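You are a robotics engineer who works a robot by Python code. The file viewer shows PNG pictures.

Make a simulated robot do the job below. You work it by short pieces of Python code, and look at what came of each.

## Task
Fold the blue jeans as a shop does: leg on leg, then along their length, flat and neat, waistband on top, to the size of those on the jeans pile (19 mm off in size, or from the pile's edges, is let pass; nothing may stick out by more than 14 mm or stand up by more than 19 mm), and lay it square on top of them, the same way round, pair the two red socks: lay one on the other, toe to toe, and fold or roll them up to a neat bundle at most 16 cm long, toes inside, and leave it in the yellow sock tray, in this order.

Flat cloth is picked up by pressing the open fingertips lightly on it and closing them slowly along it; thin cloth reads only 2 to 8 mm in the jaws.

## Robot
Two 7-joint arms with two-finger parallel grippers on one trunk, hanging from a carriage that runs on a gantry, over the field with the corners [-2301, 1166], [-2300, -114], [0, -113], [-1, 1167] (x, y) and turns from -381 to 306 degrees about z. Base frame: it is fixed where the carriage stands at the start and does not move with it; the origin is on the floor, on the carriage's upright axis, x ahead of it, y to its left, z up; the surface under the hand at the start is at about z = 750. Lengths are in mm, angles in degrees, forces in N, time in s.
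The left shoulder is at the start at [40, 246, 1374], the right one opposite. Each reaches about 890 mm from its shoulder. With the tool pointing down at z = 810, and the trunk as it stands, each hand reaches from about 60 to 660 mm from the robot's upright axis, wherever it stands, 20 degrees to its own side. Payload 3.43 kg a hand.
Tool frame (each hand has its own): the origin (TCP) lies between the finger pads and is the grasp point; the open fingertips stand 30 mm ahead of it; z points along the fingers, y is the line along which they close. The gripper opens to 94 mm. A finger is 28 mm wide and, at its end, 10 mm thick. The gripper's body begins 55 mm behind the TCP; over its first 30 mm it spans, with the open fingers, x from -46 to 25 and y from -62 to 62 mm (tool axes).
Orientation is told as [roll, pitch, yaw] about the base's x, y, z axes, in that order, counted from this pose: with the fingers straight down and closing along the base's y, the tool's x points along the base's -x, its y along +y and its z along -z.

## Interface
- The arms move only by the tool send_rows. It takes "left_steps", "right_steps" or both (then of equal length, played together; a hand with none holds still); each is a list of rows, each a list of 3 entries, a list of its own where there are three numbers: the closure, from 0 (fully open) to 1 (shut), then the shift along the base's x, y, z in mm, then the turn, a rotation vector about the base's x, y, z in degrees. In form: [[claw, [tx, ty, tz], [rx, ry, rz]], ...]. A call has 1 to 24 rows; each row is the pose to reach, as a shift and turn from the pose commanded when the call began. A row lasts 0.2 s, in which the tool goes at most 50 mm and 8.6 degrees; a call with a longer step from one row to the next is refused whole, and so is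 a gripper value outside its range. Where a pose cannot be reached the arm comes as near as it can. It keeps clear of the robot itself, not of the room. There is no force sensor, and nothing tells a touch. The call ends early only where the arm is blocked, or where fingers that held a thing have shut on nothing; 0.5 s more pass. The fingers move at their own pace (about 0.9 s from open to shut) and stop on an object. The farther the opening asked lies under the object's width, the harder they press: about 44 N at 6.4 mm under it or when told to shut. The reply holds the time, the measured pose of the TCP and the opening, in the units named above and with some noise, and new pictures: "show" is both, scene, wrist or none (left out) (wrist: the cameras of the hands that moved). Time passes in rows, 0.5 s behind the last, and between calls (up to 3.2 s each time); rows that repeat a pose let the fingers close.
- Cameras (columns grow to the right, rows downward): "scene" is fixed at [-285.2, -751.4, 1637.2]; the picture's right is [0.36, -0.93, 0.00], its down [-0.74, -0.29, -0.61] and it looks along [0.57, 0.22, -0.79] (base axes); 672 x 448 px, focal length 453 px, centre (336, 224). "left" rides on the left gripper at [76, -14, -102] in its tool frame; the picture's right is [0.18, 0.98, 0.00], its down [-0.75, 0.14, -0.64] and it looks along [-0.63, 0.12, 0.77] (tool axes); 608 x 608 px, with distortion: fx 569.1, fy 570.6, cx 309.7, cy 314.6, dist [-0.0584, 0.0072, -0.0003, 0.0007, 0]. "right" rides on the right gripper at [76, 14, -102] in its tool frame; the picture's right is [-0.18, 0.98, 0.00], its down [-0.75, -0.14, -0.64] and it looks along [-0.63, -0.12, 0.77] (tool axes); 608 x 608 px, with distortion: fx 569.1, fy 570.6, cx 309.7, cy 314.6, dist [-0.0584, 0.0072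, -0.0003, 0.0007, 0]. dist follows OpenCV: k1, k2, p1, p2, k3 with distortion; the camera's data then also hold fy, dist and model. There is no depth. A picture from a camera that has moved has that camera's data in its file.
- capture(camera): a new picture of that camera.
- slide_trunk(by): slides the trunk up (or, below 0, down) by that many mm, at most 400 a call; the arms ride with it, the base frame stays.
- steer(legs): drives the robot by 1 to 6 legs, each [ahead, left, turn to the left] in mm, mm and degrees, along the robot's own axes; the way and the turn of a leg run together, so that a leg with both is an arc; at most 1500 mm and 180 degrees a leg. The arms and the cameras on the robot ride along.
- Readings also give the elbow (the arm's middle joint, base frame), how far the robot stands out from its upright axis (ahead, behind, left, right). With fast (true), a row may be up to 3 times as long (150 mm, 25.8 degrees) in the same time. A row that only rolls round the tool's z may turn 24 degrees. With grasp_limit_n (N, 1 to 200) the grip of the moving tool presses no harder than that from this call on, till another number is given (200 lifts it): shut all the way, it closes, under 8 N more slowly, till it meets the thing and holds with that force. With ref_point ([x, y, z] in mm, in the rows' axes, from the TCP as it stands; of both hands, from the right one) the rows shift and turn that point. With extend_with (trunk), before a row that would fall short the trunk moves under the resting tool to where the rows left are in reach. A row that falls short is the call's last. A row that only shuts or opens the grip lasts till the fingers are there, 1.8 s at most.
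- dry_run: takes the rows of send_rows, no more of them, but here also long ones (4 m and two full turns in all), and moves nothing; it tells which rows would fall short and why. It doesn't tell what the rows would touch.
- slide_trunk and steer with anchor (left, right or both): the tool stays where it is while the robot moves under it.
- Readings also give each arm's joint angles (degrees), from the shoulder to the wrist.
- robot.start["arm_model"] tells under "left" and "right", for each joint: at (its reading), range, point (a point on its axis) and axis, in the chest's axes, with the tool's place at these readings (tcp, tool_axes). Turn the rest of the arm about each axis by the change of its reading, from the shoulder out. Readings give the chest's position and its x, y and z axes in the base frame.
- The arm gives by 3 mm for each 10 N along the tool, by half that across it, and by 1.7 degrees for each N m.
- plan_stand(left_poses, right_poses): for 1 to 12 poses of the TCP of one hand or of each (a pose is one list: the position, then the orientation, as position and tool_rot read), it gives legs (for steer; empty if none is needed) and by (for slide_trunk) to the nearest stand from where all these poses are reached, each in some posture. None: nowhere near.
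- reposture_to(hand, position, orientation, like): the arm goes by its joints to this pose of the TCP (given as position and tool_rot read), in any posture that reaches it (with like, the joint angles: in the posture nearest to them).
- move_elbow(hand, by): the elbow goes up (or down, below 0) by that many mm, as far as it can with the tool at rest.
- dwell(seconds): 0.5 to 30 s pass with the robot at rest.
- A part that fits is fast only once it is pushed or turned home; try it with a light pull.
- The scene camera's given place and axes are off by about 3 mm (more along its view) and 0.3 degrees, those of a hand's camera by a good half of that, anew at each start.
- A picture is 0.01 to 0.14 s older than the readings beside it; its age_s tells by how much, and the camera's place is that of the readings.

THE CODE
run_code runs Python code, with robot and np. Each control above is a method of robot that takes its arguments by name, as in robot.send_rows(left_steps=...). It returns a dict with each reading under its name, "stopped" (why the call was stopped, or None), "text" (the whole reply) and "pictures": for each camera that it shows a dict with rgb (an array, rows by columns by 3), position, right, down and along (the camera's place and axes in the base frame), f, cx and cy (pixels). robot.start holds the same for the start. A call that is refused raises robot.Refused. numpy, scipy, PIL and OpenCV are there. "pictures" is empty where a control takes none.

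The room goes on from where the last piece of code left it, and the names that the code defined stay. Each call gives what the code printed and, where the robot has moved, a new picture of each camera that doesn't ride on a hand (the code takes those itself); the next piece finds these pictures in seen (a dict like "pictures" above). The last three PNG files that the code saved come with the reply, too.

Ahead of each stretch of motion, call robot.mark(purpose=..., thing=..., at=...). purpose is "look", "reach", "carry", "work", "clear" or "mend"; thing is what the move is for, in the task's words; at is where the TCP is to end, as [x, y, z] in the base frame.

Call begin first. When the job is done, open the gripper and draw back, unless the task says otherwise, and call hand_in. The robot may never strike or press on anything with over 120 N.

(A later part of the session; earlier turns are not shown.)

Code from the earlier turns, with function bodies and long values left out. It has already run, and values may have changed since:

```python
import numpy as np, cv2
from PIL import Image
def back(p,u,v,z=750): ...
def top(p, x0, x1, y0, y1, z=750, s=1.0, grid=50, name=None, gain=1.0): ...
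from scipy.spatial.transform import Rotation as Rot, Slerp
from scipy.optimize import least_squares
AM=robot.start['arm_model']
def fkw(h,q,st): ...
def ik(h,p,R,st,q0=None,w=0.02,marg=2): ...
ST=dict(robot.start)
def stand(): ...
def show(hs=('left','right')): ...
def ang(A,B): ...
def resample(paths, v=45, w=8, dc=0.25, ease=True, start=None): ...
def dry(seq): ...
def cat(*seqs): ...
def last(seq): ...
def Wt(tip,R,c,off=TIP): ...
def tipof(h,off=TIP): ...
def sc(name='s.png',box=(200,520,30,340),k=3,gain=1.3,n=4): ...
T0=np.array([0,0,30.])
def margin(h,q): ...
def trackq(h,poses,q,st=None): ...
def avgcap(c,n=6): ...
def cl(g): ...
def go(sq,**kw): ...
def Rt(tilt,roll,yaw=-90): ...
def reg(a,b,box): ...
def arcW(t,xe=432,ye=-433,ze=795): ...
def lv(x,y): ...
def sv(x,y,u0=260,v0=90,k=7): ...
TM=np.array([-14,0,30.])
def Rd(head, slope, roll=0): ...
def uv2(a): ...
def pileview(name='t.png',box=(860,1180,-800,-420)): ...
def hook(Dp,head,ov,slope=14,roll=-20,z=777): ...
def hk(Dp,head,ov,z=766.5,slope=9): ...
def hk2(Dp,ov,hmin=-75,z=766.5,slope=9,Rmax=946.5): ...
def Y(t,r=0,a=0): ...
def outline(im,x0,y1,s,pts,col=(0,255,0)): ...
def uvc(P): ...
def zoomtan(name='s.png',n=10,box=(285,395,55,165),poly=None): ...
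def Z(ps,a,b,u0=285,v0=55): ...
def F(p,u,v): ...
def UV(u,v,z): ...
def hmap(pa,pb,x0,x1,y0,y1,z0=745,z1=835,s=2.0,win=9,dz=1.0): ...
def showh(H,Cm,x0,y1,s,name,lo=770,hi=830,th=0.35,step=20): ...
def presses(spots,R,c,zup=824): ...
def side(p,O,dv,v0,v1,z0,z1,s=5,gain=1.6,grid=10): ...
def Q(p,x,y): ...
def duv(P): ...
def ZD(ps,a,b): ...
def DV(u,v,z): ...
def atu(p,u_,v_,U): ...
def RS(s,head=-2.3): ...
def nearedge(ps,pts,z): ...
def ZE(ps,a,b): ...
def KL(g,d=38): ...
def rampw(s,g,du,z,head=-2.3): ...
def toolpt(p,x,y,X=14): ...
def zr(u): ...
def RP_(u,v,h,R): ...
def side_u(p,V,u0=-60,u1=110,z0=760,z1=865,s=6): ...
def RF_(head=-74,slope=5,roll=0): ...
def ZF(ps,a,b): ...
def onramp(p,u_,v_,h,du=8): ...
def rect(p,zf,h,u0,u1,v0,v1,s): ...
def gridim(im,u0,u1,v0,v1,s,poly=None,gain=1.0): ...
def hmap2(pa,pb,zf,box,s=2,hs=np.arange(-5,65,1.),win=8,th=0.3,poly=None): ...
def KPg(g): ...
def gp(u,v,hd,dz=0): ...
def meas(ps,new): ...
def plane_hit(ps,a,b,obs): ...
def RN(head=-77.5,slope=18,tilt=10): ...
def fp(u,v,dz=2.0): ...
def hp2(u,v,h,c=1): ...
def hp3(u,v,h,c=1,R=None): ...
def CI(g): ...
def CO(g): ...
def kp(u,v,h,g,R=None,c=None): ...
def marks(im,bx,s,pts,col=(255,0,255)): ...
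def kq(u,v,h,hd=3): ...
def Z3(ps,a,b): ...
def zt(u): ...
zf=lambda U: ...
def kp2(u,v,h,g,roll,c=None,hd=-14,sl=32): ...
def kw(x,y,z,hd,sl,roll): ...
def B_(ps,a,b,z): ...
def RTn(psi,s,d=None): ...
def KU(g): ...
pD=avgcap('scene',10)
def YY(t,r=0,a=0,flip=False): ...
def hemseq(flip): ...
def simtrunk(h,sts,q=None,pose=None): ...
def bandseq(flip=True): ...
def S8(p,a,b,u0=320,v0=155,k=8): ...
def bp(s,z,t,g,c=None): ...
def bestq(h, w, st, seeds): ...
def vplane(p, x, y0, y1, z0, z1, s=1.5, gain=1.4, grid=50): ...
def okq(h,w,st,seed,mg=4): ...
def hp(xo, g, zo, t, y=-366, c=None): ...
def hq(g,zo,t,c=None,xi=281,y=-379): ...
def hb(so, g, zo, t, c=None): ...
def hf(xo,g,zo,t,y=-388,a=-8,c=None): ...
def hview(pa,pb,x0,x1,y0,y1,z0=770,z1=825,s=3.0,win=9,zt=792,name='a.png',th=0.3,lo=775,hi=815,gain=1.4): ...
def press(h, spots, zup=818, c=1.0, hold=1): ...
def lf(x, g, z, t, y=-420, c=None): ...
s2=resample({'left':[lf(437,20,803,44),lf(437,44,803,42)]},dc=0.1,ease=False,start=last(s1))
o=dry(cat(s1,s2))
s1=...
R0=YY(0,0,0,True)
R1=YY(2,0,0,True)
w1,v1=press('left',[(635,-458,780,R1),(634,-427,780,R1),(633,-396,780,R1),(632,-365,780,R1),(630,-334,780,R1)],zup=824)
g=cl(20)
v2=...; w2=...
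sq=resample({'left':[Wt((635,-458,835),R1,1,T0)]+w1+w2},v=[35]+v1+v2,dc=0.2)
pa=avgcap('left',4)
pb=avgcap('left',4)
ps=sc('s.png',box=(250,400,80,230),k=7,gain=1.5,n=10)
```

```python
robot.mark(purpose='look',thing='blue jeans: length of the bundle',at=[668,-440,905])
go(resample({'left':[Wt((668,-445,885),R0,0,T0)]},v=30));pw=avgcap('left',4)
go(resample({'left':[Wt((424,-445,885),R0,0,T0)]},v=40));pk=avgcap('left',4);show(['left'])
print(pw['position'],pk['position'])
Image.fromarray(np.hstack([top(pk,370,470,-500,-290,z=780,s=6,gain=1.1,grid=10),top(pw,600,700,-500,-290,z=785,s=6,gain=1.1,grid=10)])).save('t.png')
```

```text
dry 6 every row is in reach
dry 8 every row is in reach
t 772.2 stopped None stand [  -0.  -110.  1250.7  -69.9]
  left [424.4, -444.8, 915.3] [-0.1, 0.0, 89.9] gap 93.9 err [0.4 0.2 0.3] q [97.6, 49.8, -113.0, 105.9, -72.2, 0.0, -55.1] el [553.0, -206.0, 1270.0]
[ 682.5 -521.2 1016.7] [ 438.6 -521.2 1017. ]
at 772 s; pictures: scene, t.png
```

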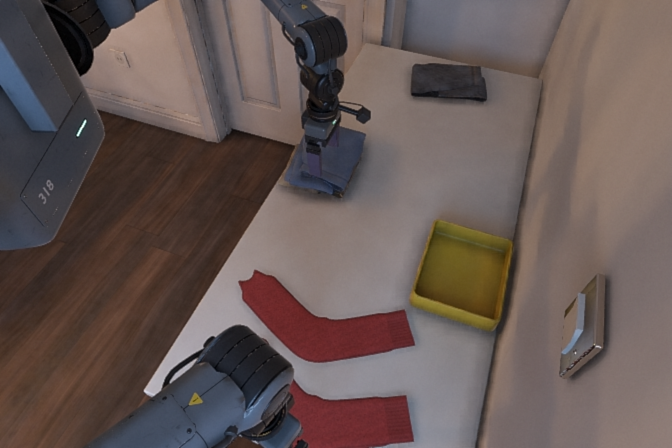

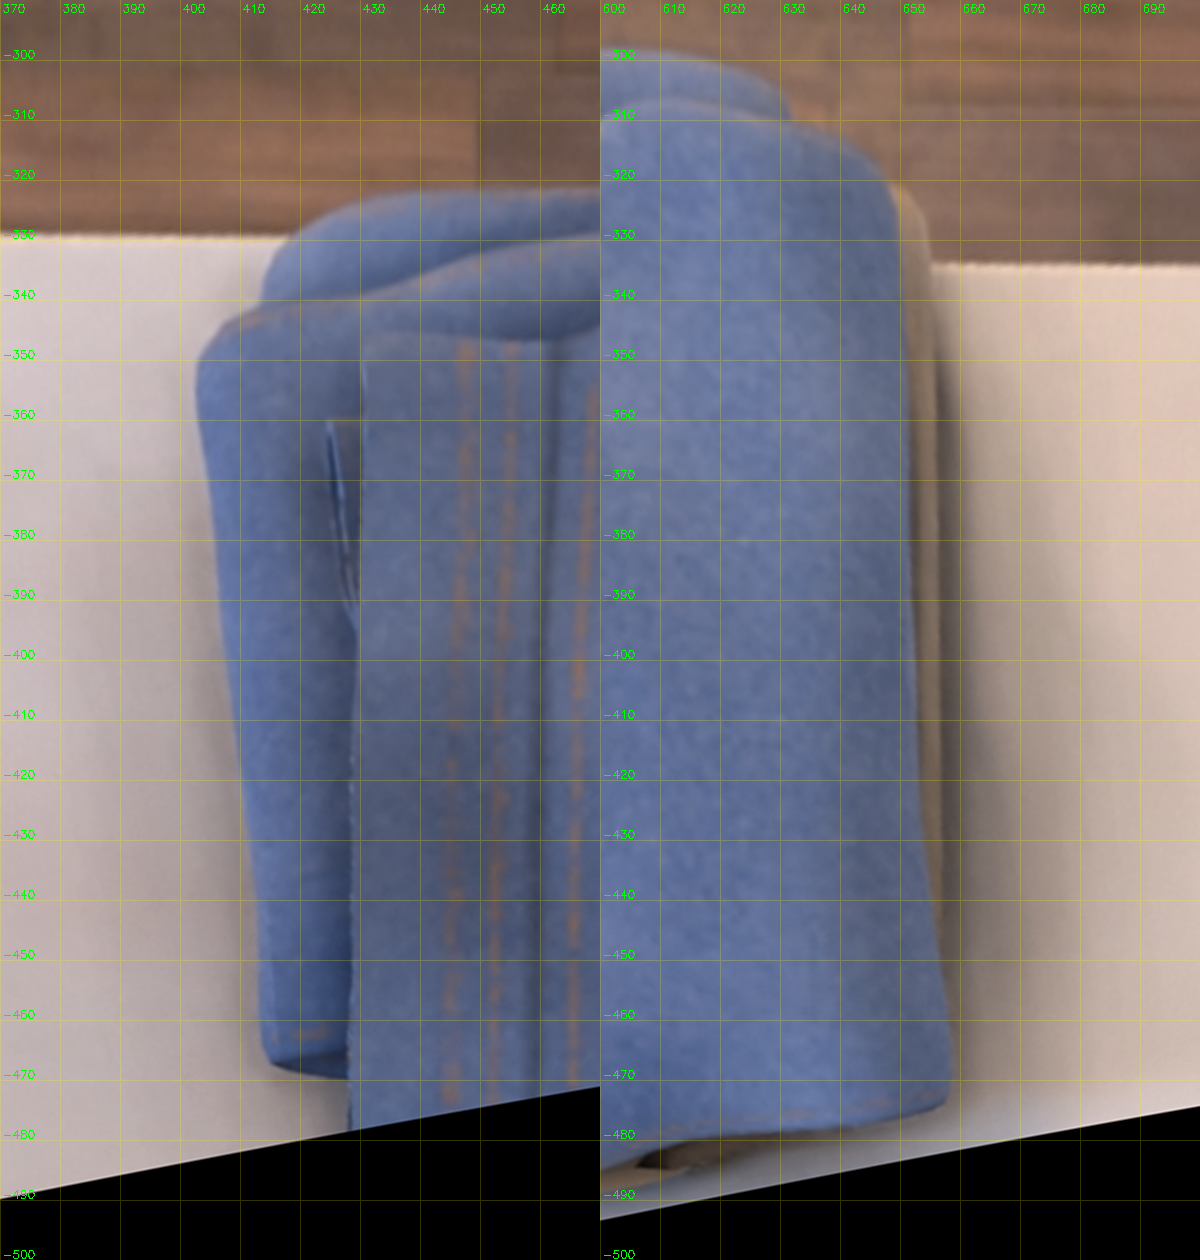

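```python
i1=top(pD,370,690,-520,-280,z=763,s=3,gain=1.5,grid=20);i2=top(ps,370,690,-520,-280,z=789,s=3,gain=1.6,grid=20)
Image.fromarray(np.hstack([i1,i2])).save('t.png')
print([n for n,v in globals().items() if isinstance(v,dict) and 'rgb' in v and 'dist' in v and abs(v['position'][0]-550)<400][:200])
```

```text
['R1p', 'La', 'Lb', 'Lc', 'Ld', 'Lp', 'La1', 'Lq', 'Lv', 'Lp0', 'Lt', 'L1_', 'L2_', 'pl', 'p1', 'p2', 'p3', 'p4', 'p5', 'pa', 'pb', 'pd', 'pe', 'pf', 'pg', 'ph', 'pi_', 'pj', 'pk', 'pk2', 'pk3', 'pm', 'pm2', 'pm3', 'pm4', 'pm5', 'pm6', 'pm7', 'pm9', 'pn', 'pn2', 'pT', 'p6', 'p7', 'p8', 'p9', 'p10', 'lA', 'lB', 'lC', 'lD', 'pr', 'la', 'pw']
at 772 s; pictures: t.png
```

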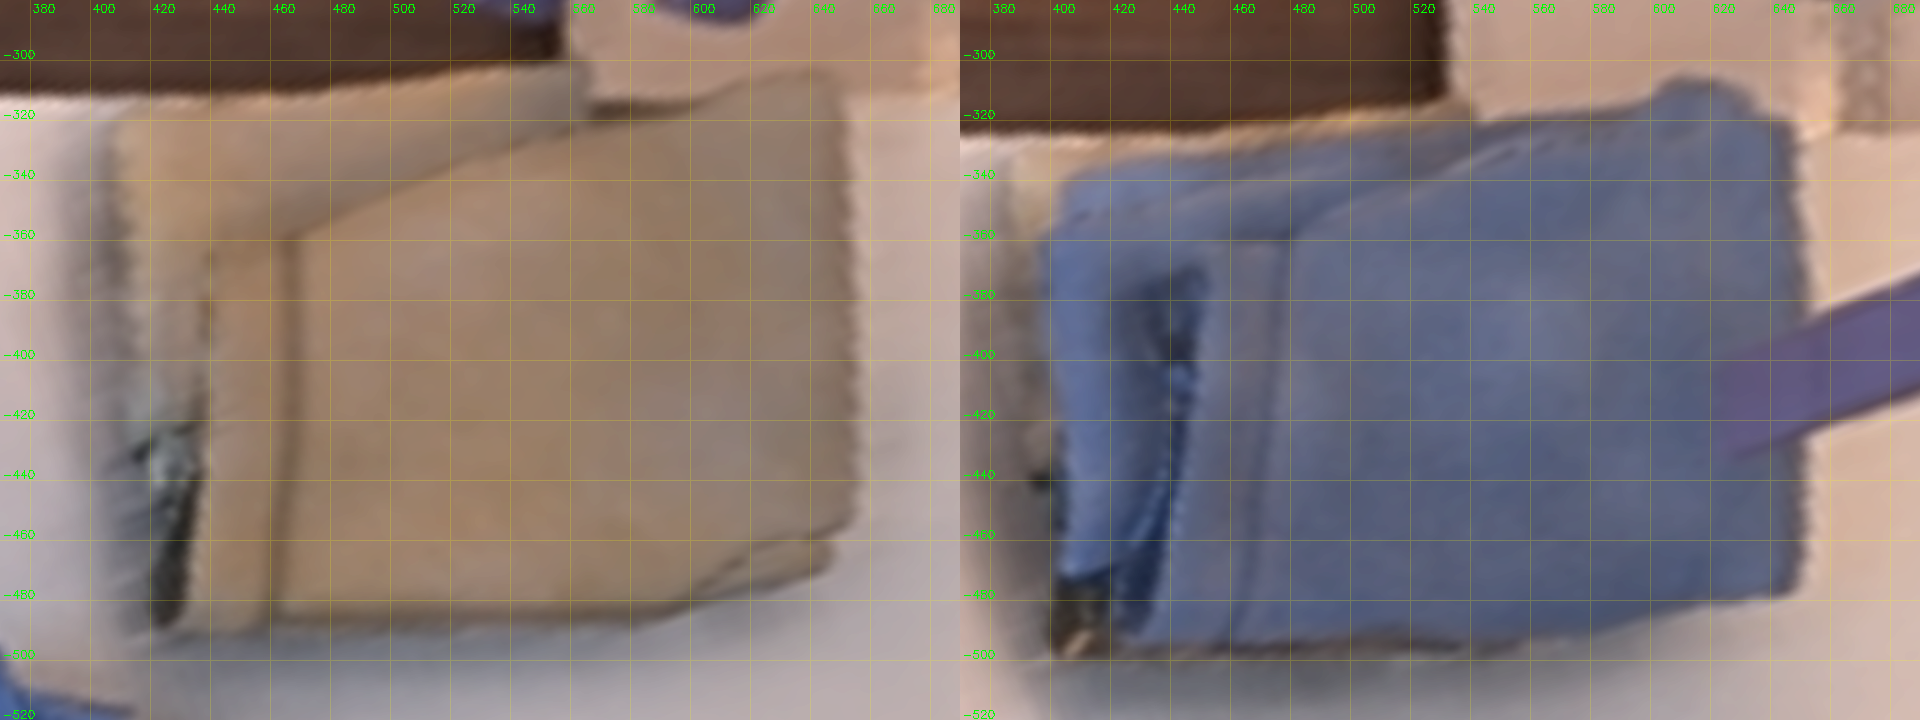

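```python
import linecache
ks=sorted([int(k[4:]) for k in linecache.cache if k.startswith('code') and k[4:].isdigit()])
print(ks[-5:])
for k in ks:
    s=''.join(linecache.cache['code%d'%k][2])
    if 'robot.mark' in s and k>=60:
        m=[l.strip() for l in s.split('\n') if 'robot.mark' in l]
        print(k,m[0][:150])
p=avgcap('scene',6);Image.fromarray(p['rgb']).resize((1344,896),Image.BICUBIC).save('s.png')
show()
```

```text
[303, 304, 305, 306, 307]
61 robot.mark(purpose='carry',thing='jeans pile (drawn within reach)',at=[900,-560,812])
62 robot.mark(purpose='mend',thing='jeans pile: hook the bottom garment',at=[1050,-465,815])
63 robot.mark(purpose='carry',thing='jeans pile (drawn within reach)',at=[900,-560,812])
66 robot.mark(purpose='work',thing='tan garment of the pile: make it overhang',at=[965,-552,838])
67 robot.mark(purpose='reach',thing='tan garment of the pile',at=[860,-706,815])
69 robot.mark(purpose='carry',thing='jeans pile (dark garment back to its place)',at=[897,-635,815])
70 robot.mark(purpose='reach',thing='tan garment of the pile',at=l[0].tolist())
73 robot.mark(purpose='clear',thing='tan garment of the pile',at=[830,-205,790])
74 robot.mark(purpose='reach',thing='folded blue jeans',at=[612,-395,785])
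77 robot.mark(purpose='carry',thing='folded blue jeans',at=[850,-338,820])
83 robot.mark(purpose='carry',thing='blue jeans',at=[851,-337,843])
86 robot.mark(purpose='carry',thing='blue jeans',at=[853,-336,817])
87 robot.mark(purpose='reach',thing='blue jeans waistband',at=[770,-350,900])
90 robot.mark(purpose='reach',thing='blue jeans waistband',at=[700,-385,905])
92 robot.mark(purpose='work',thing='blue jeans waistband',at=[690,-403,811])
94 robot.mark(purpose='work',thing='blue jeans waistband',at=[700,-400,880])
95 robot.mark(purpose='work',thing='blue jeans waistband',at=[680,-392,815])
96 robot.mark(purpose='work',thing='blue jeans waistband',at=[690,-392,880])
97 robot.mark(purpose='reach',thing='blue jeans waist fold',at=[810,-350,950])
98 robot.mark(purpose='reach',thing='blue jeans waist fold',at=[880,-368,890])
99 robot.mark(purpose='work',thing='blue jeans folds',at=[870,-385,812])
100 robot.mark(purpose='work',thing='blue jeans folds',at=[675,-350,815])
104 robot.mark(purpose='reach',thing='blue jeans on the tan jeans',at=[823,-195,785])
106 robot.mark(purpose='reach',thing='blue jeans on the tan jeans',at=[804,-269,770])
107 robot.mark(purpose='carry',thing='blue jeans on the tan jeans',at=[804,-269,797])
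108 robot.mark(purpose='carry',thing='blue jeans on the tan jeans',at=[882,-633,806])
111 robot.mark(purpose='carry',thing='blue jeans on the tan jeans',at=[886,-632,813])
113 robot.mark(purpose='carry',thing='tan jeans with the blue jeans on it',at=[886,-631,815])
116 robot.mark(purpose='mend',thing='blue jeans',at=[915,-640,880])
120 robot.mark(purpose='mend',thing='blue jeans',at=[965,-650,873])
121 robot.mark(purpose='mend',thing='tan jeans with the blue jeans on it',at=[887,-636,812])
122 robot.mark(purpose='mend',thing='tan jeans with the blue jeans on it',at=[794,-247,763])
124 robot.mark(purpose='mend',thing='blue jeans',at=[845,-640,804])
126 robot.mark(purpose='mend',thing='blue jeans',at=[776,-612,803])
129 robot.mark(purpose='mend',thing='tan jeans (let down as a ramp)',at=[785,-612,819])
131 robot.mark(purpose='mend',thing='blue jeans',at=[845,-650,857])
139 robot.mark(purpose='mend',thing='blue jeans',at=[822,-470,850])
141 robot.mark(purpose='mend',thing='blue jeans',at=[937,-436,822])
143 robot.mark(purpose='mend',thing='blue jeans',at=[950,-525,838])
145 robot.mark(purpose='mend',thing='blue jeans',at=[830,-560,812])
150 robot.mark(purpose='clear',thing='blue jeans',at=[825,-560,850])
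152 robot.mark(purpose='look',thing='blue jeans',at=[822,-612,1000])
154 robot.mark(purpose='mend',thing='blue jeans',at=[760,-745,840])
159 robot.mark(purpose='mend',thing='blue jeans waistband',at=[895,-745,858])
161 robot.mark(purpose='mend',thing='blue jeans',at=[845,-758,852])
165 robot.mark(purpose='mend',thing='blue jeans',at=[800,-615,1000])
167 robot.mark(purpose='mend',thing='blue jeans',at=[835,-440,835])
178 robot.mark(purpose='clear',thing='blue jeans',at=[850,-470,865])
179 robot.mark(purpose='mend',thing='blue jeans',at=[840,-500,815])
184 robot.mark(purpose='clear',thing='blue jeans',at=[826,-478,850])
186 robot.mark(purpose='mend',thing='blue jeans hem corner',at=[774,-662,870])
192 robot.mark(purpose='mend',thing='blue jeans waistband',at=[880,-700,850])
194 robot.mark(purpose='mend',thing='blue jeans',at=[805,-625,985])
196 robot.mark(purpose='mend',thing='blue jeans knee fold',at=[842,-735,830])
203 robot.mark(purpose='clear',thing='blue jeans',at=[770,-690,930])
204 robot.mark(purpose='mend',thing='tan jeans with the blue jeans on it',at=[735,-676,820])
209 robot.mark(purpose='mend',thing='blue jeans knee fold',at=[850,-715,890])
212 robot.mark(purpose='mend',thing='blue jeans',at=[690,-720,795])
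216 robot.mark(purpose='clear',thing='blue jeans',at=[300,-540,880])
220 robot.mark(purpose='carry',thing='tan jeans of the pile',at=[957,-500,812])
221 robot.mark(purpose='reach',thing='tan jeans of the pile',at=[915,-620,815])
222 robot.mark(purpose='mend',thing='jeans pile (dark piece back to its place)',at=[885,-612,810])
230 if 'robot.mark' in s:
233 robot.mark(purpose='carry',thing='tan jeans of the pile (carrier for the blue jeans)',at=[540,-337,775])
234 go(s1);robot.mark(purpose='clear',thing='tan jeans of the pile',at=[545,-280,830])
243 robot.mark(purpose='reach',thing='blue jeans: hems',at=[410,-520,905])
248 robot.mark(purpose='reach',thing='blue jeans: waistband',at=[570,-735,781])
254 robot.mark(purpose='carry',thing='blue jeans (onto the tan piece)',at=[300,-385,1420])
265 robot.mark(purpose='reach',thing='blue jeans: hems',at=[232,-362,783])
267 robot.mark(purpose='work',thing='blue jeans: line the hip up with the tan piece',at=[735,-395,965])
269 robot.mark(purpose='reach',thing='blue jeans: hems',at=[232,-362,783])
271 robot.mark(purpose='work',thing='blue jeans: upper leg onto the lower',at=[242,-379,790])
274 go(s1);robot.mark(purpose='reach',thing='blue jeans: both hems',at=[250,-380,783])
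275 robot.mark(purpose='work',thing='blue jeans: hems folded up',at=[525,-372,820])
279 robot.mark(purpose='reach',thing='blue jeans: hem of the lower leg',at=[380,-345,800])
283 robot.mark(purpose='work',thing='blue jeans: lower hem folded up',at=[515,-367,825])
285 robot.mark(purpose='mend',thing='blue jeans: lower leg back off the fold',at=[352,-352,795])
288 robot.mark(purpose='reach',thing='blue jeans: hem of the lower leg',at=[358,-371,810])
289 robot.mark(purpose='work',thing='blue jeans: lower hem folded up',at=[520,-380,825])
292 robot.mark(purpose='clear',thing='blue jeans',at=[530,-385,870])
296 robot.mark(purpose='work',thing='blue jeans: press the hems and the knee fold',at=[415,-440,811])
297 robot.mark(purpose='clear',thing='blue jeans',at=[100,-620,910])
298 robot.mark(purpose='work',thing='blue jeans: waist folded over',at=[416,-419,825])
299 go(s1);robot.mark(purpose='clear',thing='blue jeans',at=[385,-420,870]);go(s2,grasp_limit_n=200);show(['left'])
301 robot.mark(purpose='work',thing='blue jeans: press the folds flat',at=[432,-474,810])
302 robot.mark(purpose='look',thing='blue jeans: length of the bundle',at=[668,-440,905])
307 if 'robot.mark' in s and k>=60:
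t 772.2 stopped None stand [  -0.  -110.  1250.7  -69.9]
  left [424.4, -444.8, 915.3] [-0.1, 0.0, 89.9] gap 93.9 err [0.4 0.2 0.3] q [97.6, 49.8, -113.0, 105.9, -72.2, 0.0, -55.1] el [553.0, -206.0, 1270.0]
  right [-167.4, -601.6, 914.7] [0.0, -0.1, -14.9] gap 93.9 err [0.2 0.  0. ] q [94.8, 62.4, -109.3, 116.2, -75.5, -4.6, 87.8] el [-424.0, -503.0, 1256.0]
at 772 s; pictures: s.png
```

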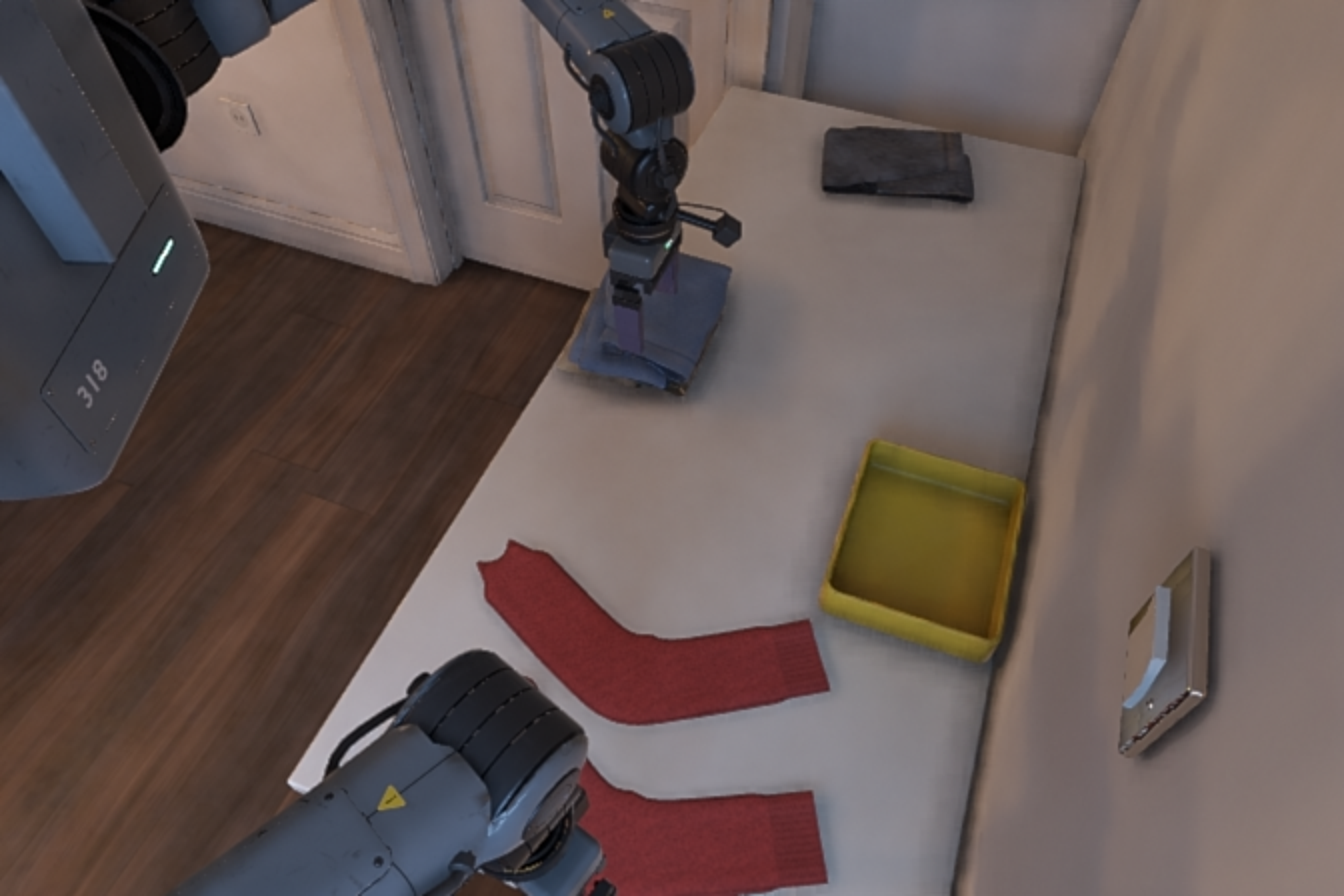

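```python
def pilepath(d,depth=52,dv=-7,cu=97,cv=95,rot=5.):
    psi=12.5+rot;tu=uv2(psi)[:2];tv=uv2(psi-90)[:2]
    C=DV(cu,cv,0)[:2];tip=C+tu*(depth-89)+tv*dv
    P=lambda du,z:np.r_[tip+tu*du,z]
    return [Wt(P(0,803),RTn(psi,7,d),cl(42),KL(42,0)),Wt(P(0,790),RTn(psi,8,d),cl(70),KL(70,0)),Wt(P(-2,777.5),RTn(psi,16,d),cl(80),KU(80)),Wt(P(-7,777.5),RTn(psi,28,d),cl(80),KU(80)),Wt(P(-65,777.5),RTn(psi,28,d),cl(80),KU(80))]
def sw(w,st):
    pts=fkw('left',np.array(AM['left']['at']),st)[2]
    return w[0]-w[1]@np.array([0,0,190.]),pts[1]
print(fkw('left',ST['left_joint angles'],stand())[2].round())
for d in (12,16,20,25):
    wp=pilepath(d)
    for th in (-96,-104,-112):
        for z in (880,920,961):
            st=(0,-110,z,th)
            print(d,th,z,[round(np.linalg.norm(np.subtract(*sw(w,st)))) for w in wp],end=' | ')
        print()
```

```text
[[ 176.  -88. 1251.]
 [ 245.  -63. 1251.]
 [ 340.  -97. 1259.]
 [ 553. -206. 1270.]
 [ 424. -445. 1184.]
 [ 424. -445. 1106.]
 [ 424. -445. 1051.]]
12 -96 880 [702, 704, 710, 723, 693] | 12 -96 920 [705, 706, 711, 721, 691] | 12 -96 961 [710, 711, 714, 723, 692] | 
12 -104 880 [690, 691, 698, 712, 679] | 12 -104 920 [693, 694, 699, 710, 678] | 12 -104 961 [698, 699, 702, 711, 679] | 
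12 -112 880 [684, 685, 692, 707, 672] | 12 -112 920 [687, 688, 693, 706, 671] | 12 -112 961 [692, 693, 697, 707, 672] | 
16 -96 880 [692, 693, 699, 712, 681] | 16 -96 920 [694, 696, 700, 711, 680] | 16 -96 961 [700, 701, 704, 712, 681] | 
16 -104 880 [680, 681, 688, 701, 668] | 16 -104 920 [683, 684, 689, 700, 667] | 16 -104 961 [688, 689, 692, 702, 668] | 
16 -112 880 [674, 675, 683, 697, 662] | 16 -112 920 [677, 678, 684, 696, 661] | 16 -112 961 [682, 683, 687, 697, 662] | 
20 -96 880 [682, 683, 690, 702, 671] | 20 -96 920 [685, 686, 691, 701, 670] | 20 -96 961 [690, 691, 694, 703, 671] | 
20 -104 880 [670, 672, 679, 692, 658] | 20 -104 920 [673, 675, 680, 691, 657] | 20 -104 961 [679, 680, 683, 693, 659] | 
20 -112 880 [665, 667, 674, 689, 652] | 20 -112 920 [668, 670, 675, 688, 651] | 20 -112 961 [674, 675, 679, 689, 653] | 
25 -96 880 [671, 672, 679, 692, 659] | 25 -96 920 [674, 675, 680, 691, 658] | 25 -96 961 [680, 681, 684, 692, 660] | 
25 -104 880 [660, 662, 669, 682, 647] | 25 -104 920 [664, 665, 670, 681, 646] | 25 -104 961 [669, 670, 674, 683, 648] | 
25 -112 880 [656, 658, 665, 680, 642] | 25 -112 920 [659, 661, 667, 679, 641] | 25 -112 961 [665, 666, 670, 680, 643] |
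at 772 s; pictures: none, as the robot has not moved
```

```python
KF=np.array([-14.,0,30.])   # tip edge away from the camera
Rp=YY(0,-30,0,True);print((Rp@[0,0,1.]).round(2),(Rp@[1.,0,0]).round(2))
def pushpath(R,zc=766.5):
    c=cl(80)
    return [Wt((500,-520,850),YY(0,-15,0,True),c,KF),Wt((536,-520,800),R,c,KF),Wt((536,-505,zc),R,c,KF),Wt((536,-430,zc),R,c,KF)]
for tilt in (20,30):
  R=YY(0,-tilt,0,True)
  sq=resample({'left':pushpath(R)})
  for th,z in ((-70,1251),(-70,1150),(-70,1050),(-85,1150),(-85,1050),(-104,1150),(-104,1050),(-104,950)):
    st=(0,-110,z,th)
    w,mm,ez,qs=trackq('left',sq['left'],np.array(ST['left_joint angles']),st)
    print(tilt,th,z,round(w,1),round(mm),qs[-4].round(),qs[-1].round())
```

```text
[ 0.    0.5  -0.87] [ 0.   -0.87 -0.5 ]
20 -70 1251 16.6 2 [  80.    9. -145.   23.  -73.   45.  -91.] [  85.   27. -134.   55.  -69.   25.  -80.]
20 -70 1150 6.1 2 [  93.   12. -145.   34.  -82.   46.  -94.] [  99.   32. -134.   69.  -77.   26.  -79.]
20 -70 1050 17.9 2 [ 109.   17. -145.   52.  -82.   46.  -88.] [ 114.   32. -141.   76.  -80.   34.  -79.]
20 -85 1150 0.0 2 [ 105.   43. -141.   65.  -78.   32.  -80.] [ 109.   58. -141.   86.  -75.   19.  -73.]
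20 -85 1050 27.8 2 [ 121.   46. -145.   74.  -82.   33.  -79.] [ 125.   61. -145.   93.  -82.   22.  -73.]
20 -104 1150 0.0 2 [-39. 112.  -0.  85. -70.  27. -73.] [-16. 112. -32. 102. -58.  21. -67.]
20 -104 1050 186.7 2 [ 124.   76. -145.   74.  -82.   19.  -82.] [ 118.   83. -145.   81.  -82.   15.  -81.]
20 -104 950 260.3 2 [ 133.   74. -145.   72.  -82.   20.  -82.] [ 125.   80. -145.   78.  -82.   20.  -81.]
30 -70 1251 54.0 2 [  79.    7. -145.   23.  -76.   43.  -92.] [  75.   10. -145.   24.  -81.   43.  -97.]
30 -70 1150 42.3 2 [  93.   12. -145.   37.  -82.   44.  -92.] [  95.   19. -145.   52.  -82.   41.  -88.]
30 -70 1050 53.1 2 [ 108.   17. -145.   54.  -82.   44.  -87.] [ 111.   26. -145.   70.  -82.   40.  -82.]
30 -85 1150 15.0 2 [  99.   35. -145.   54.  -82.   39.  -86.] [ 103.   48. -143.   74.  -80.   28.  -78.]
30 -85 1050 53.1 2 [ 117.   43. -145.   72.  -82.   34.  -79.] [ 120.   55. -145.   87.  -82.   26.  -74.]
30 -104 1150 0.0 2 [-58. 123.   4.  76. -68.  41. -75.] [-39. 111. -10.  92. -68.  27. -72.]
30 -104 1050 208.1 2 [ 118.   73. -145.   72.  -82.   22.  -82.] [ 113.   79. -145.   79.  -82.   20.  -80.]
30 -104 950 257.1 2 [ 128.   72. -145.   71.  -82.   23.  -81.] [ 120.   78. -145.   77.  -82.   22.  -80.]
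at 772 s; pictures: none, as the robot has not moved
```

```python
def pushpath(tilt):
    c=cl(80);R=YY(0,-tilt,0,True);zc=753+28*np.sin(np.radians(tilt))
    return [Wt((490,-500,860),YY(0,-tilt/2,0,True),c,KF),Wt((536,-510,815),R,c,KF),Wt((536,-500,zc),R,c,KF),Wt((536,-430,zc),R,c,KF)]
for tilt in (12,16):
  sq=resample({'left':pushpath(tilt)})
  for th,z in ((-70,1251),(-70,1200),(-78,1251),(-78,1200),(-85,1251),(-85,1200),(-95,1251),(-104,1251)):
    st=(0,-110,z,th)
    w,mm,ez,qs=trackq('left',sq['left'],np.array(ST['left_joint angles']),st)
    print(tilt,th,z,round(w,1),round(mm),qs[-4].round(),qs[-1].round())
  dry(sq)
```

```text
12 -70 1251 0.0 11 [  85.   22. -128.   43.  -70.   25.  -86.] [  85.   37. -125.   66.  -65.   13.  -78.]
12 -70 1200 0.0 6 [  91.   26. -124.   50.  -76.   23.  -86.] [  90.   41. -122.   72.  -71.   12.  -78.]
12 -78 1251 0.0 11 [  87.   39. -123.   59.  -70.   17.  -81.] [  85.   51. -123.   76.  -65.    8.  -76.]
12 -78 1200 0.0 5 [  92.   42. -121.   64.  -76.   16.  -81.] [  91.   55. -121.   81.  -72.    8.  -76.]
12 -85 1251 0.0 9 [  87.   53. -121.   68.  -70.   13.  -78.] [  84.   63. -122.   82.  -64.    5.  -75.]
12 -85 1200 0.0 2 [  94.   56. -121.   73.  -76.   12.  -78.] [  92.   67. -121.   88.  -72.    5.  -75.]
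12 -95 1251 0.0 6 [  86.   71. -119.   78.  -70.    8.  -78.] [  82.   80. -120.   89.  -63.    2.  -76.]
12 -104 1251 0.0 4 [  84.   86. -116.   84.  -69.    6.  -78.] [  79.   94. -120.   94.  -61.    1.  -77.]
dry 8 every row is in reach
16 -70 1251 0.0 8 [  83.   14. -139.   33.  -71.   38.  -87.] [  86.   31. -132.   62.  -65.   20.  -78.]
16 -70 1200 0.0 4 [  89.   19. -131.   40.  -79.   31.  -90.] [  90.   36. -126.   67.  -73.   17.  -79.]
16 -78 1251 0.0 9 [  86.   34. -126.   51.  -73.   23.  -84.] [  84.   47. -124.   71.  -68.   12.  -77.]
16 -78 1200 0.0 3 [  91.   38. -123.   57.  -79.   20.  -84.] [  90.   51. -122.   77.  -75.   11.  -77.]
16 -85 1251 0.0 9 [  86.   48. -123.   62.  -73.   17.  -81.] [  84.   59. -123.   78.  -68.    9.  -76.]
16 -85 1200 0.0 2 [  93.   51. -122.   67.  -79.   16.  -80.] [  91.   63. -123.   84.  -74.    8.  -75.]
16 -95 1251 0.0 5 [  86.   67. -119.   73.  -73.   11.  -79.] [  82.   76. -120.   86.  -67.    5.  -76.]
16 -104 1251 0.0 4 [  83.   82. -116.   79.  -73.    8.  -79.] [  78.   90. -119.   90.  -64.    4.  -76.]
dry 8 every row is in reach
at 772 s; pictures: scene
```

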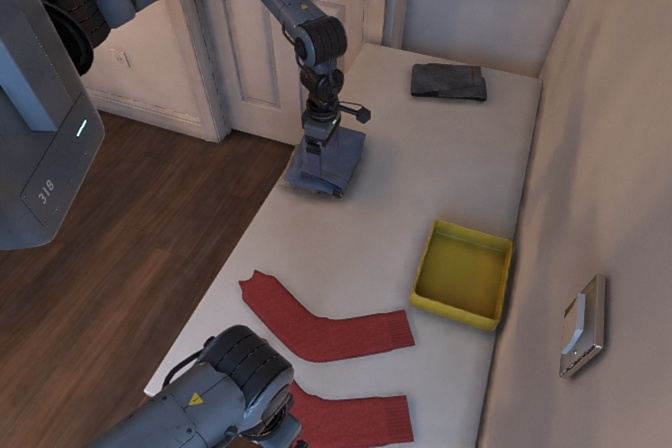

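```python
DD=20
RP=RTn(-90,0,DD);print(RP.round(2),ang(RP,YY(0,-14,0,True)))
pick=Wt((543,-301,750),RP,cl(70),KL(70,0))
def carrypath(d=DD,g=42):
    K=KL(g,0)
    return [Wt((545,-303,790),RTn(-90,0,d),1,K),Wt((630,-345,815),RTn(-78,0,d),1,K),Wt((740,-405,825),RTn(-55,0,d),1,K),Wt((840,-490,828),RTn(-26,0,d),1,K),Wt((925,-575,825),RTn(2,1,d),1,K)]
for th,z in ((-96,940),(-104,940),(-104,900),(-110,940)):
    st=(0,-110,z,th)
    sq=resample({'left':carrypath()+pilepath(DD)},start={'left':pick})
    # track backwards from the pile
    q=ik('left',*pilepath(DD)[0][:2],st,np.array([89,114,-112,60,28,-56,-7]))[0]
    n=len(resample({'left':carrypath()+pilepath(DD)[:1]},start={'left':pick})['left'])
    w1,m1,e1,qb=trackq('left',sq['left'][:n][::-1]+[pick],q,st)
    w2,m2,e2,qf=trackq('left',sq['left'][n:],q,st)
    print(th,z,'back',round(w1,1),round(m1),round(e1),'fwd',round(w2,1),round(m2),round(e2))
    for qq in qb[::-4]+qf[::3]: print('   ',qq.round())
```

```text
[[ 0.94 -0.   -0.34]
 [-0.34 -0.   -0.94]
 [ 0.    1.   -0.  ]] 116.59850574030654
-96 940 back 0.0 2 910 fwd 0.1 10 914
    [  61.  143. -138.  113.   71.   54.    2.]
    [  58.  145. -132.  114.   70.   51.    7.]
    [  59.  141. -118.  108.   55.   19.   10.]
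    [  59.  128. -102.  104.   36.  -23.   10.]
    [ 67. 101. -88.  79.   6. -55.  16.]
    [ 76.  72. -80.  31. -12. -50.  18.]
    [ 76.  73. -59.  33. -27. -53.  17.]
-104 940 back 31.9 2 930 fwd 0.0 18 933
    [  59.  145. -145.  107.   82.   54.   11.]
    [  56.  145. -143.  108.   82.   49.   11.]
    [  56.  145. -129.  103.   68.   19.   16.]
    [  65.  138. -111.  103.   37.  -19.   10.]
    [ 74. 113. -97.  81.   7. -53.  18.]
    [ 87.  86. -99.  38. -20. -49.  31.]
    [ 94.  86. -88.  37. -38. -46.  33.]
-104 900 back 60.5 2 895 fwd 0.0 19 900
    [  53.  145. -143.  111.   82.   51.    9.]
    [  51.  145. -138.  109.   82.   47.   14.]
    [  46.  145. -127.  104.   75.   15.   23.]
    [  80.  145. -101.  106.   18.  -15.    3.]
    [ 85. 115. -96.  82.   4. -52.   7.]
    [  97.   88. -100.   40.  -19.  -51.   22.]
    [103.  86. -89.  37. -38. -50.  25.]
-110 940 back 93.0 2 909 fwd 0.0 25 912
    [  55.  145. -145.  103.   82.   54.   13.]
    [  52.  145. -145.  105.   82.   47.   12.]
    [  54.  145. -140.   98.   80.   16.   22.]
    [  66.  145. -116.  102.   39.  -16.   12.]
    [  94.  123. -107.   81.   13.  -49.    1.]
    [ 117.   98. -121.   42.  -12.  -51.   18.]
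    [ 126.   99. -109.   43.  -31.  -52.   19.]
at 772 s; pictures: none, as the robot has not moved
```

```python
def ikm(h,p,R,st,q0):
    rg=np.array(AM[h]['range']);lo=rg[:,0]+.3;hi=rg[:,1]-.3
    q0=np.clip(np.array(q0,float),lo+.01,hi-.01)
    def f(q):
        a,b,_=fkw(h,q,st);m=np.minimum(q-rg[:,0],rg[:,1]-q)
        return np.r_[a-p,Rot.from_matrix(b@R.T).as_rotvec()*200,0.002*(q-q0),0.05*np.maximum(0,25-m)]
    s=least_squares(f,q0,bounds=(lo,hi),max_nfev=120);e=f(s.x)
    return s.x,np.linalg.norm(e[:3])+3*np.degrees(np.linalg.norm(e[3:6])/200),margin(h,s.x)
for d in (16,20,24):
  RP=RTn(-90,0,d)
  P1=Wt((560,-240,750),RTn(-90,0,d-10),cl(70),KL(70,0));P2=Wt((543,-301,750),RP,cl(70),KL(70,0));P3=pilepath(d)[3]
  for th in (-90,-96,-102):
    for z in (900,950,1000):
        st=(0,-110,z,th);r=[]
        for P,seed in ((P1,[61,140,-138,110,60,54,2]),(P2,[61,140,-138,110,60,54,2]),(P3,[80,75,-90,35,-20,-50,20])):
            q,e,m=ikm('left',P[0],P[1],st,seed);r.append((round(e,1),round(m)))
            if P is P2: q2=q
        print(d,th,z,r,q2.round())
```

```text
16 -90 900 [(np.float64(0.0), 0), (np.float64(0.0), 5), (np.float64(21.9), 8)] [  51.  142. -126.  122.   68.   47.    1.]
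16 -90 950 [(np.float64(0.0), 1), (np.float64(0.0), 10), (np.float64(22.5), 8)] [  58.  137. -133.  118.   65.   47.   -5.]
16 -90 1000 [(np.float64(0.0), 0), (np.float64(0.0), 6), (np.float64(26.9), 8)] [  68.  134. -141.  113.   61.   48.  -10.]
16 -96 900 [(np.float64(17.9), 0), (np.float64(0.0), 0), (np.float64(9.2), 8)] [  54.  147. -134.  119.   73.   50.    5.]
16 -96 950 [(np.float64(18.6), 0), (np.float64(0.0), 2), (np.float64(9.6), 8)] [  63.  145. -139.  116.   66.   51.   -3.]
16 -96 1000 [(np.float64(38.2), 0), (np.float64(0.0), 1), (np.float64(14.0), 8)] [  71.  142. -146.  111.   62.   53.   -8.]
16 -102 900 [(np.float64(74.3), 0), (np.float64(13.4), 0), (np.float64(0.3), 12)] [  53.  147. -143.  114.   84.   49.    9.]
16 -102 950 [(np.float64(75.8), 0), (np.float64(6.8), 0), (np.float64(0.5), 10)] [  62.  147. -147.  111.   77.   52.    4.]
16 -102 1000 [(np.float64(91.7), 0), (np.float64(26.8), 0), (np.float64(4.6), 8)] [  69.  147. -147.  108.   65.   55.   -3.]
20 -90 900 [(np.float64(0.0), 0), (np.float64(0.0), 6), (np.float64(11.2), 8)] [  53.  141. -125.  119.   67.   51.    4.]
20 -90 950 [(np.float64(0.0), 2), (np.float64(0.0), 11), (np.float64(11.9), 8)] [  60.  136. -132.  115.   64.   51.   -2.]
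20 -90 1000 [(np.float64(0.0), 1), (np.float64(0.0), 7), (np.float64(16.5), 8)] [  69.  133. -140.  110.   61.   52.   -8.]
20 -96 900 [(np.float64(16.2), 0), (np.float64(0.0), 0), (np.float64(0.1), 15)] [  56.  147. -133.  116.   72.   54.    7.]
20 -96 950 [(np.float64(9.3), 0), (np.float64(0.0), 3), (np.float64(0.1), 14)] [  64.  144. -138.  113.   65.   55.   -0.]
20 -96 1000 [(np.float64(29.1), 0), (np.float64(0.0), 3), (np.float64(3.8), 9)] [  73.  142. -144.  108.   61.   57.   -6.]
20 -102 900 [(np.float64(70.1), 0), (np.float64(11.9), 0), (np.float64(0.0), 24)] [  55.  147. -142.  111.   84.   53.   12.]
20 -102 950 [(np.float64(66.5), 0), (np.float64(0.0), 0), (np.float64(0.0), 24)] [  65.  147. -146.  108.   78.   56.    7.]
20 -102 1000 [(np.float64(82.9), 0), (np.float64(17.5), 0), (np.float64(0.0), 21)] [  72.  147. -147.  105.   66.   59.   -1.]
24 -90 900 [(np.float64(0.0), 0), (np.float64(0.0), 7), (np.float64(1.3), 9)] [  55.  140. -124.  116.   66.   55.    6.]
24 -90 950 [(np.float64(0.0), 2), (np.float64(0.0), 12), (np.float64(2.1), 9)] [  61.  135. -131.  112.   64.   55.   -0.]
24 -90 1000 [(np.float64(0.0), 2), (np.float64(0.0), 8), (np.float64(6.9), 8)] [  70.  132. -139.  108.   60.   57.   -6.]
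24 -96 900 [(np.float64(14.7), 0), (np.float64(0.0), 0), (np.float64(0.0), 24)] [  59.  147. -131.  114.   70.   58.    9.]
24 -96 950 [(np.float64(0.0), 0), (np.float64(0.0), 3), (np.float64(0.0), 24)] [  66.  144. -137.  110.   65.   60.    2.]
24 -96 1000 [(np.float64(19.8), 0), (np.float64(0.0), 4), (np.float64(0.0), 22)] [  74.  141. -143.  106.   61.   61.   -4.]
24 -102 900 [(np.float64(67.4), 0), (np.float64(10.5), 0), (np.float64(0.0), 26)] [  57.  147. -140.  109.   84.   57.   15.]
24 -102 950 [(np.float64(56.9), 0), (np.float64(0.0), 0), (np.float64(0.0), 25)] [  67.  147. -144.  106.   77.   60.   10.]
24 -102 1000 [(np.float64(73.6), 0), (np.float64(8.1), 0), (np.float64(0.0), 24)] [  75.  147. -147.  102.   67.   64.    2.]
at 772 s; pictures: none, as the robot has not moved
```

```python
s0=stand()
print(simtrunk('right',[s0,(0,-110,1251,-88),(0,-110,935,-88),(0,-110,935,-106)]))
for z in (1100,1050,1000,935):
    print(z,simtrunk('right',[s0,(0,-110,1251,-88),(0,-110,z,-88)]))
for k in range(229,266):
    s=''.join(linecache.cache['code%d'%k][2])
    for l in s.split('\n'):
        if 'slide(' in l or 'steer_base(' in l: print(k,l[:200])
print({k:v for k,v in ST.items() if 'stand' in k or 'out' in k})
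print(ST['text'])
```

```text
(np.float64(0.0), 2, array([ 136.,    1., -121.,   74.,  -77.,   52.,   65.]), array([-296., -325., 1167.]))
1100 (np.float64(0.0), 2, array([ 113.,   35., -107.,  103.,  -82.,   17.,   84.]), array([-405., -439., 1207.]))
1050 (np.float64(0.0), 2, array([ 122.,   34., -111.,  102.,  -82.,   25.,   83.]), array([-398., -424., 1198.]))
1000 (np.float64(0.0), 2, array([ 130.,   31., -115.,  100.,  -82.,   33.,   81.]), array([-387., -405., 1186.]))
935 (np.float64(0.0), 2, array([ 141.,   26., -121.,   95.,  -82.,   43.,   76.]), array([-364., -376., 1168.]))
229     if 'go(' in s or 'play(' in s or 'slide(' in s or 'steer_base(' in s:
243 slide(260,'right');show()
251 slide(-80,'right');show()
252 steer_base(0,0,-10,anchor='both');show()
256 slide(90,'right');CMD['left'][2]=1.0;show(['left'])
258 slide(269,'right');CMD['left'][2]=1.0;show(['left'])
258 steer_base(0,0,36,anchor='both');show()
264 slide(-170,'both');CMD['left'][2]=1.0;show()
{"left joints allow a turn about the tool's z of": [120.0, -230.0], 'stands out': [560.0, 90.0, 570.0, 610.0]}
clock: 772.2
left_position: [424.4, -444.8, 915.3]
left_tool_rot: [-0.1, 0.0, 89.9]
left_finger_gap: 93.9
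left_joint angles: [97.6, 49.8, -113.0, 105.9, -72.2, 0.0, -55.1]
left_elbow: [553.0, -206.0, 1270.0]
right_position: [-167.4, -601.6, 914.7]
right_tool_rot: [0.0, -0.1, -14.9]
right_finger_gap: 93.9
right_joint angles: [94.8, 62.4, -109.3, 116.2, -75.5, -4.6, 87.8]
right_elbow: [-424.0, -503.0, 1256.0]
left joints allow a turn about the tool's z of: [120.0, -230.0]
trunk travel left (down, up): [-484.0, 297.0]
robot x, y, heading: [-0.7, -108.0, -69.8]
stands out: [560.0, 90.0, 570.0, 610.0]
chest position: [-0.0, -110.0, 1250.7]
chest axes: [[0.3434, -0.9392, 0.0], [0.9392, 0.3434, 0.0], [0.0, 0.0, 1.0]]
at 772 s; pictures: none, as the robot has not moved
```

```python
robot.mark(purpose='reach',thing='tan jeans with the blue jeans on it',at=[536,-529,786])
Rp=YY(0,-14,0,True);cp=cl(85);zc=753+28*np.sin(np.radians(14))
sq=resample({'left':[Wt((490,-490,865),YY(0,-7,0,True),cp,KF),Wt((532,-510,822),Rp,cp,KF),Wt((536,-508,790),Rp,cp,KF),Wt((536,-506,zc),Rp,cp,KF)]},v=[32,30,20,12])
go(sq);show(['left']);print(tipof('left',KF),tipof('left',TM))
pl=avgcap('left',4);ps=avgcap('scene',8)
Image.fromarray(np.clip(255*(pl['rgb']/255.)**0.7,0,255).astype(np.uint8)).resize((1216,1216),Image.BICUBIC).save('a.png')
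top(ps,360,720,-560,-230,z=775,s=3,gain=1.5,name='t.png');
```

```text
dry 11 every row is in reach
t 774.9 stopped None stand [   0.  -110.1 1249.1  -69.9]
  left [536.6, -526.9, 786.1] [0.0, -14.2, 90.0] gap 84.0 err [ 0.6 -0.1  0.6] q [78.1, 13.2, -135.8, 26.7, -69.2, 35.9, -89.5] el [409.0, -347.0, 1158.0]
[ 536.6        -505.96854353  760.45094291] [ 536.6        -505.96854353  760.45094291]
at 775 s; pictures: scene, a.png, t.png
```

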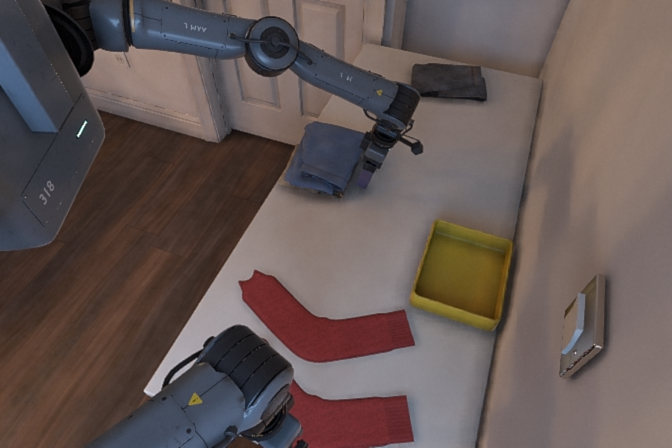

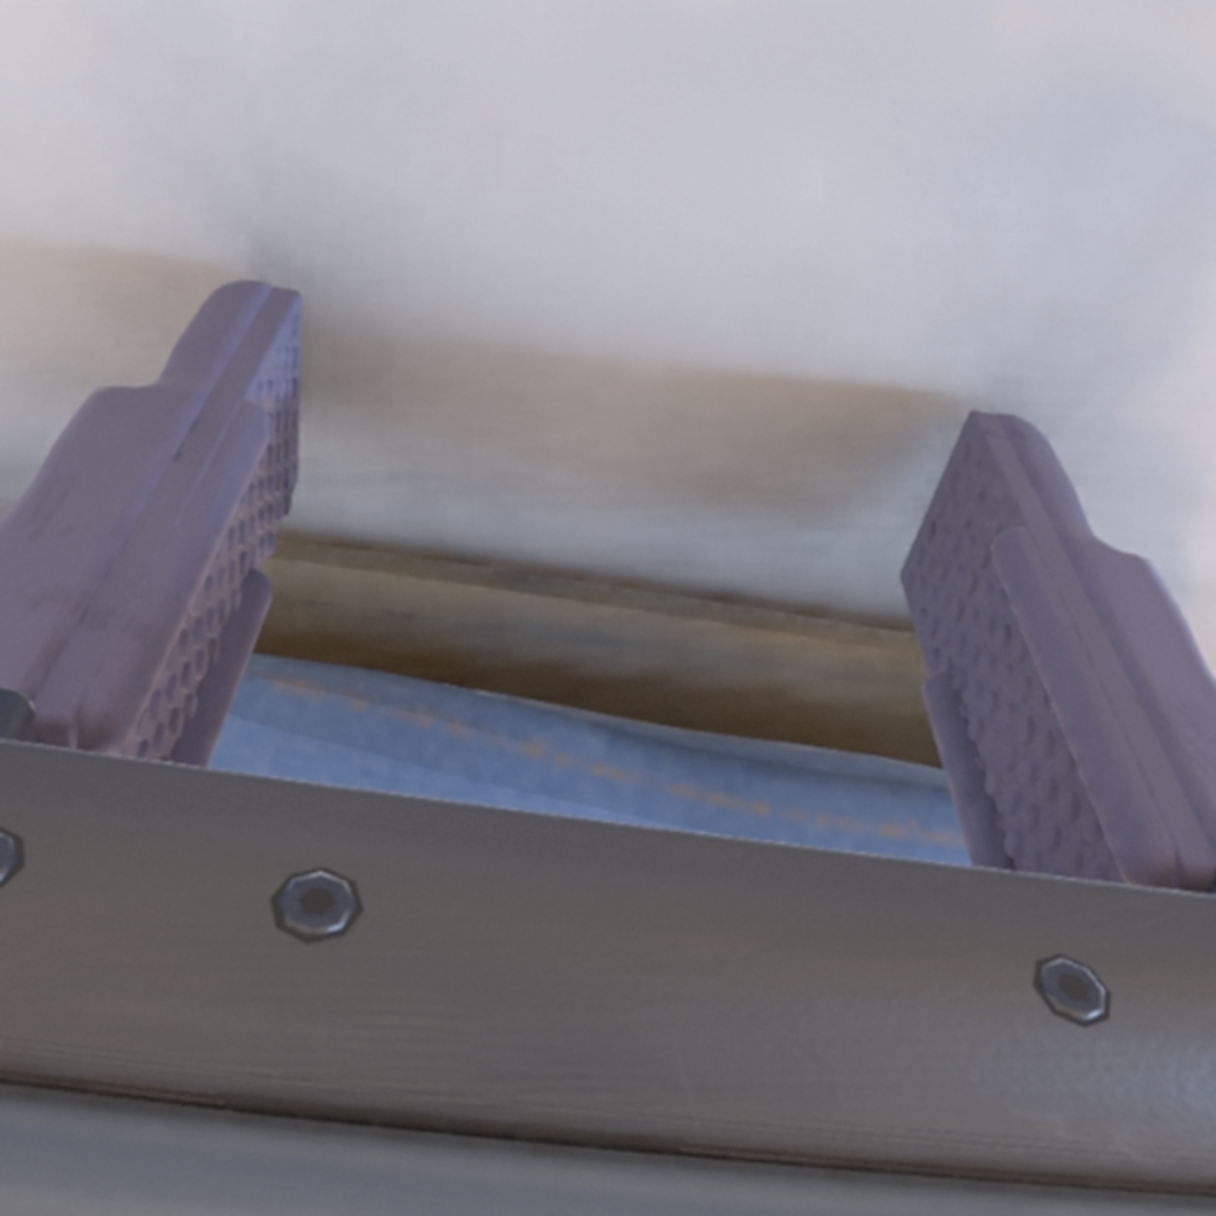

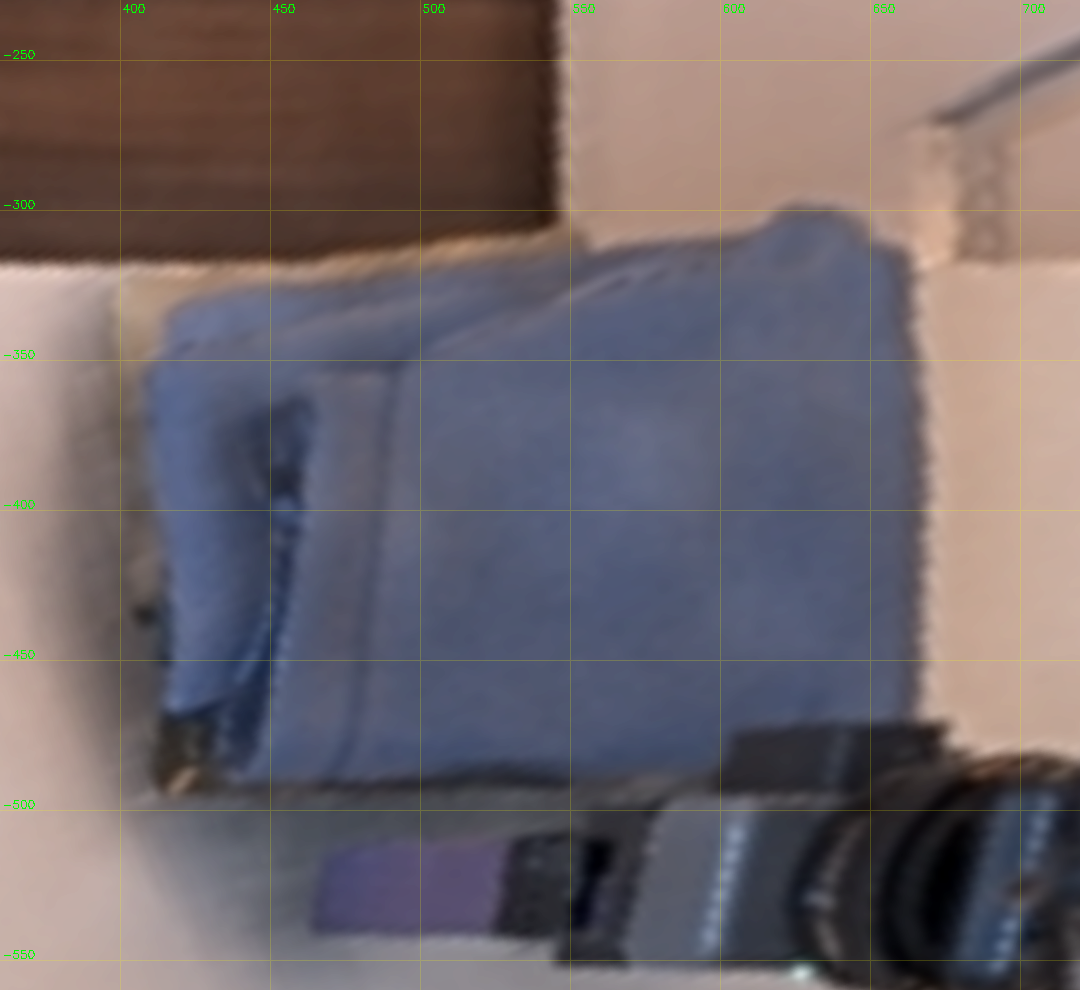

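```python
for u,v,z in ((300,532,752),(600,575,752),(900,620,752),(300,560,760),(600,600,760),(900,640,760),(300,657,777),(600,712,777),(900,763,777)):
    print(back(pl,u/2-.5,v/2-.5,z).round(1))
robot.mark(purpose='work',thing='tan jeans with the blue jeans on it: make it overhang',at=[536,-451,786])
sq=resample({'left':[Wt((536,-492,zc-.5),Rp,cp,KF),Wt((536,-430,zc-.5),Rp,cp,KF)]},v=[7,8])
go(sq);show(['left']);print(tipof('left',KF))
pl2=avgcap('left',4);ps2=avgcap('scene',10)
Image.fromarray(np.clip(255*(pl2['rgb']/255.)**0.7,0,255).astype(np.uint8)).resize((1216,1216),Image.BICUBIC).save('a.png')
top(ps2,360,720,-520,-190,z=775,s=3,gain=1.5,name='t.png');
```

```text
[ 581.7 -485.   752. ]
[ 534.3 -485.4  752. ]
[ 483.9 -485.4  752. ]
[ 579.9 -488.4  760. ]
[ 534.5 -489.3  760. ]
[ 486.7 -490.3  760. ]
[ 576.3 -488.3  777. ]
[ 532.7 -484.7  777. ]
[ 485.  -481.5  777. ]
dry 11 every row is in reach
t 777.4 stopped None stand [-1.000e-01 -1.104e+02  1.249e+03 -6.990e+01]
  left [536.0, -451.7, 785.1] [-0.1, -13.9, 90.0] gap 84.0 err [ 0.  -0.9  0.1] q [83.2, 35.5, -122.0, 62.7, -68.9, 13.0, -80.7] el [508.0, -273.0, 1198.0]
[ 536.05235985 -430.90313896  759.3417425 ]
at 777 s; pictures: scene, a.png, t.png
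```

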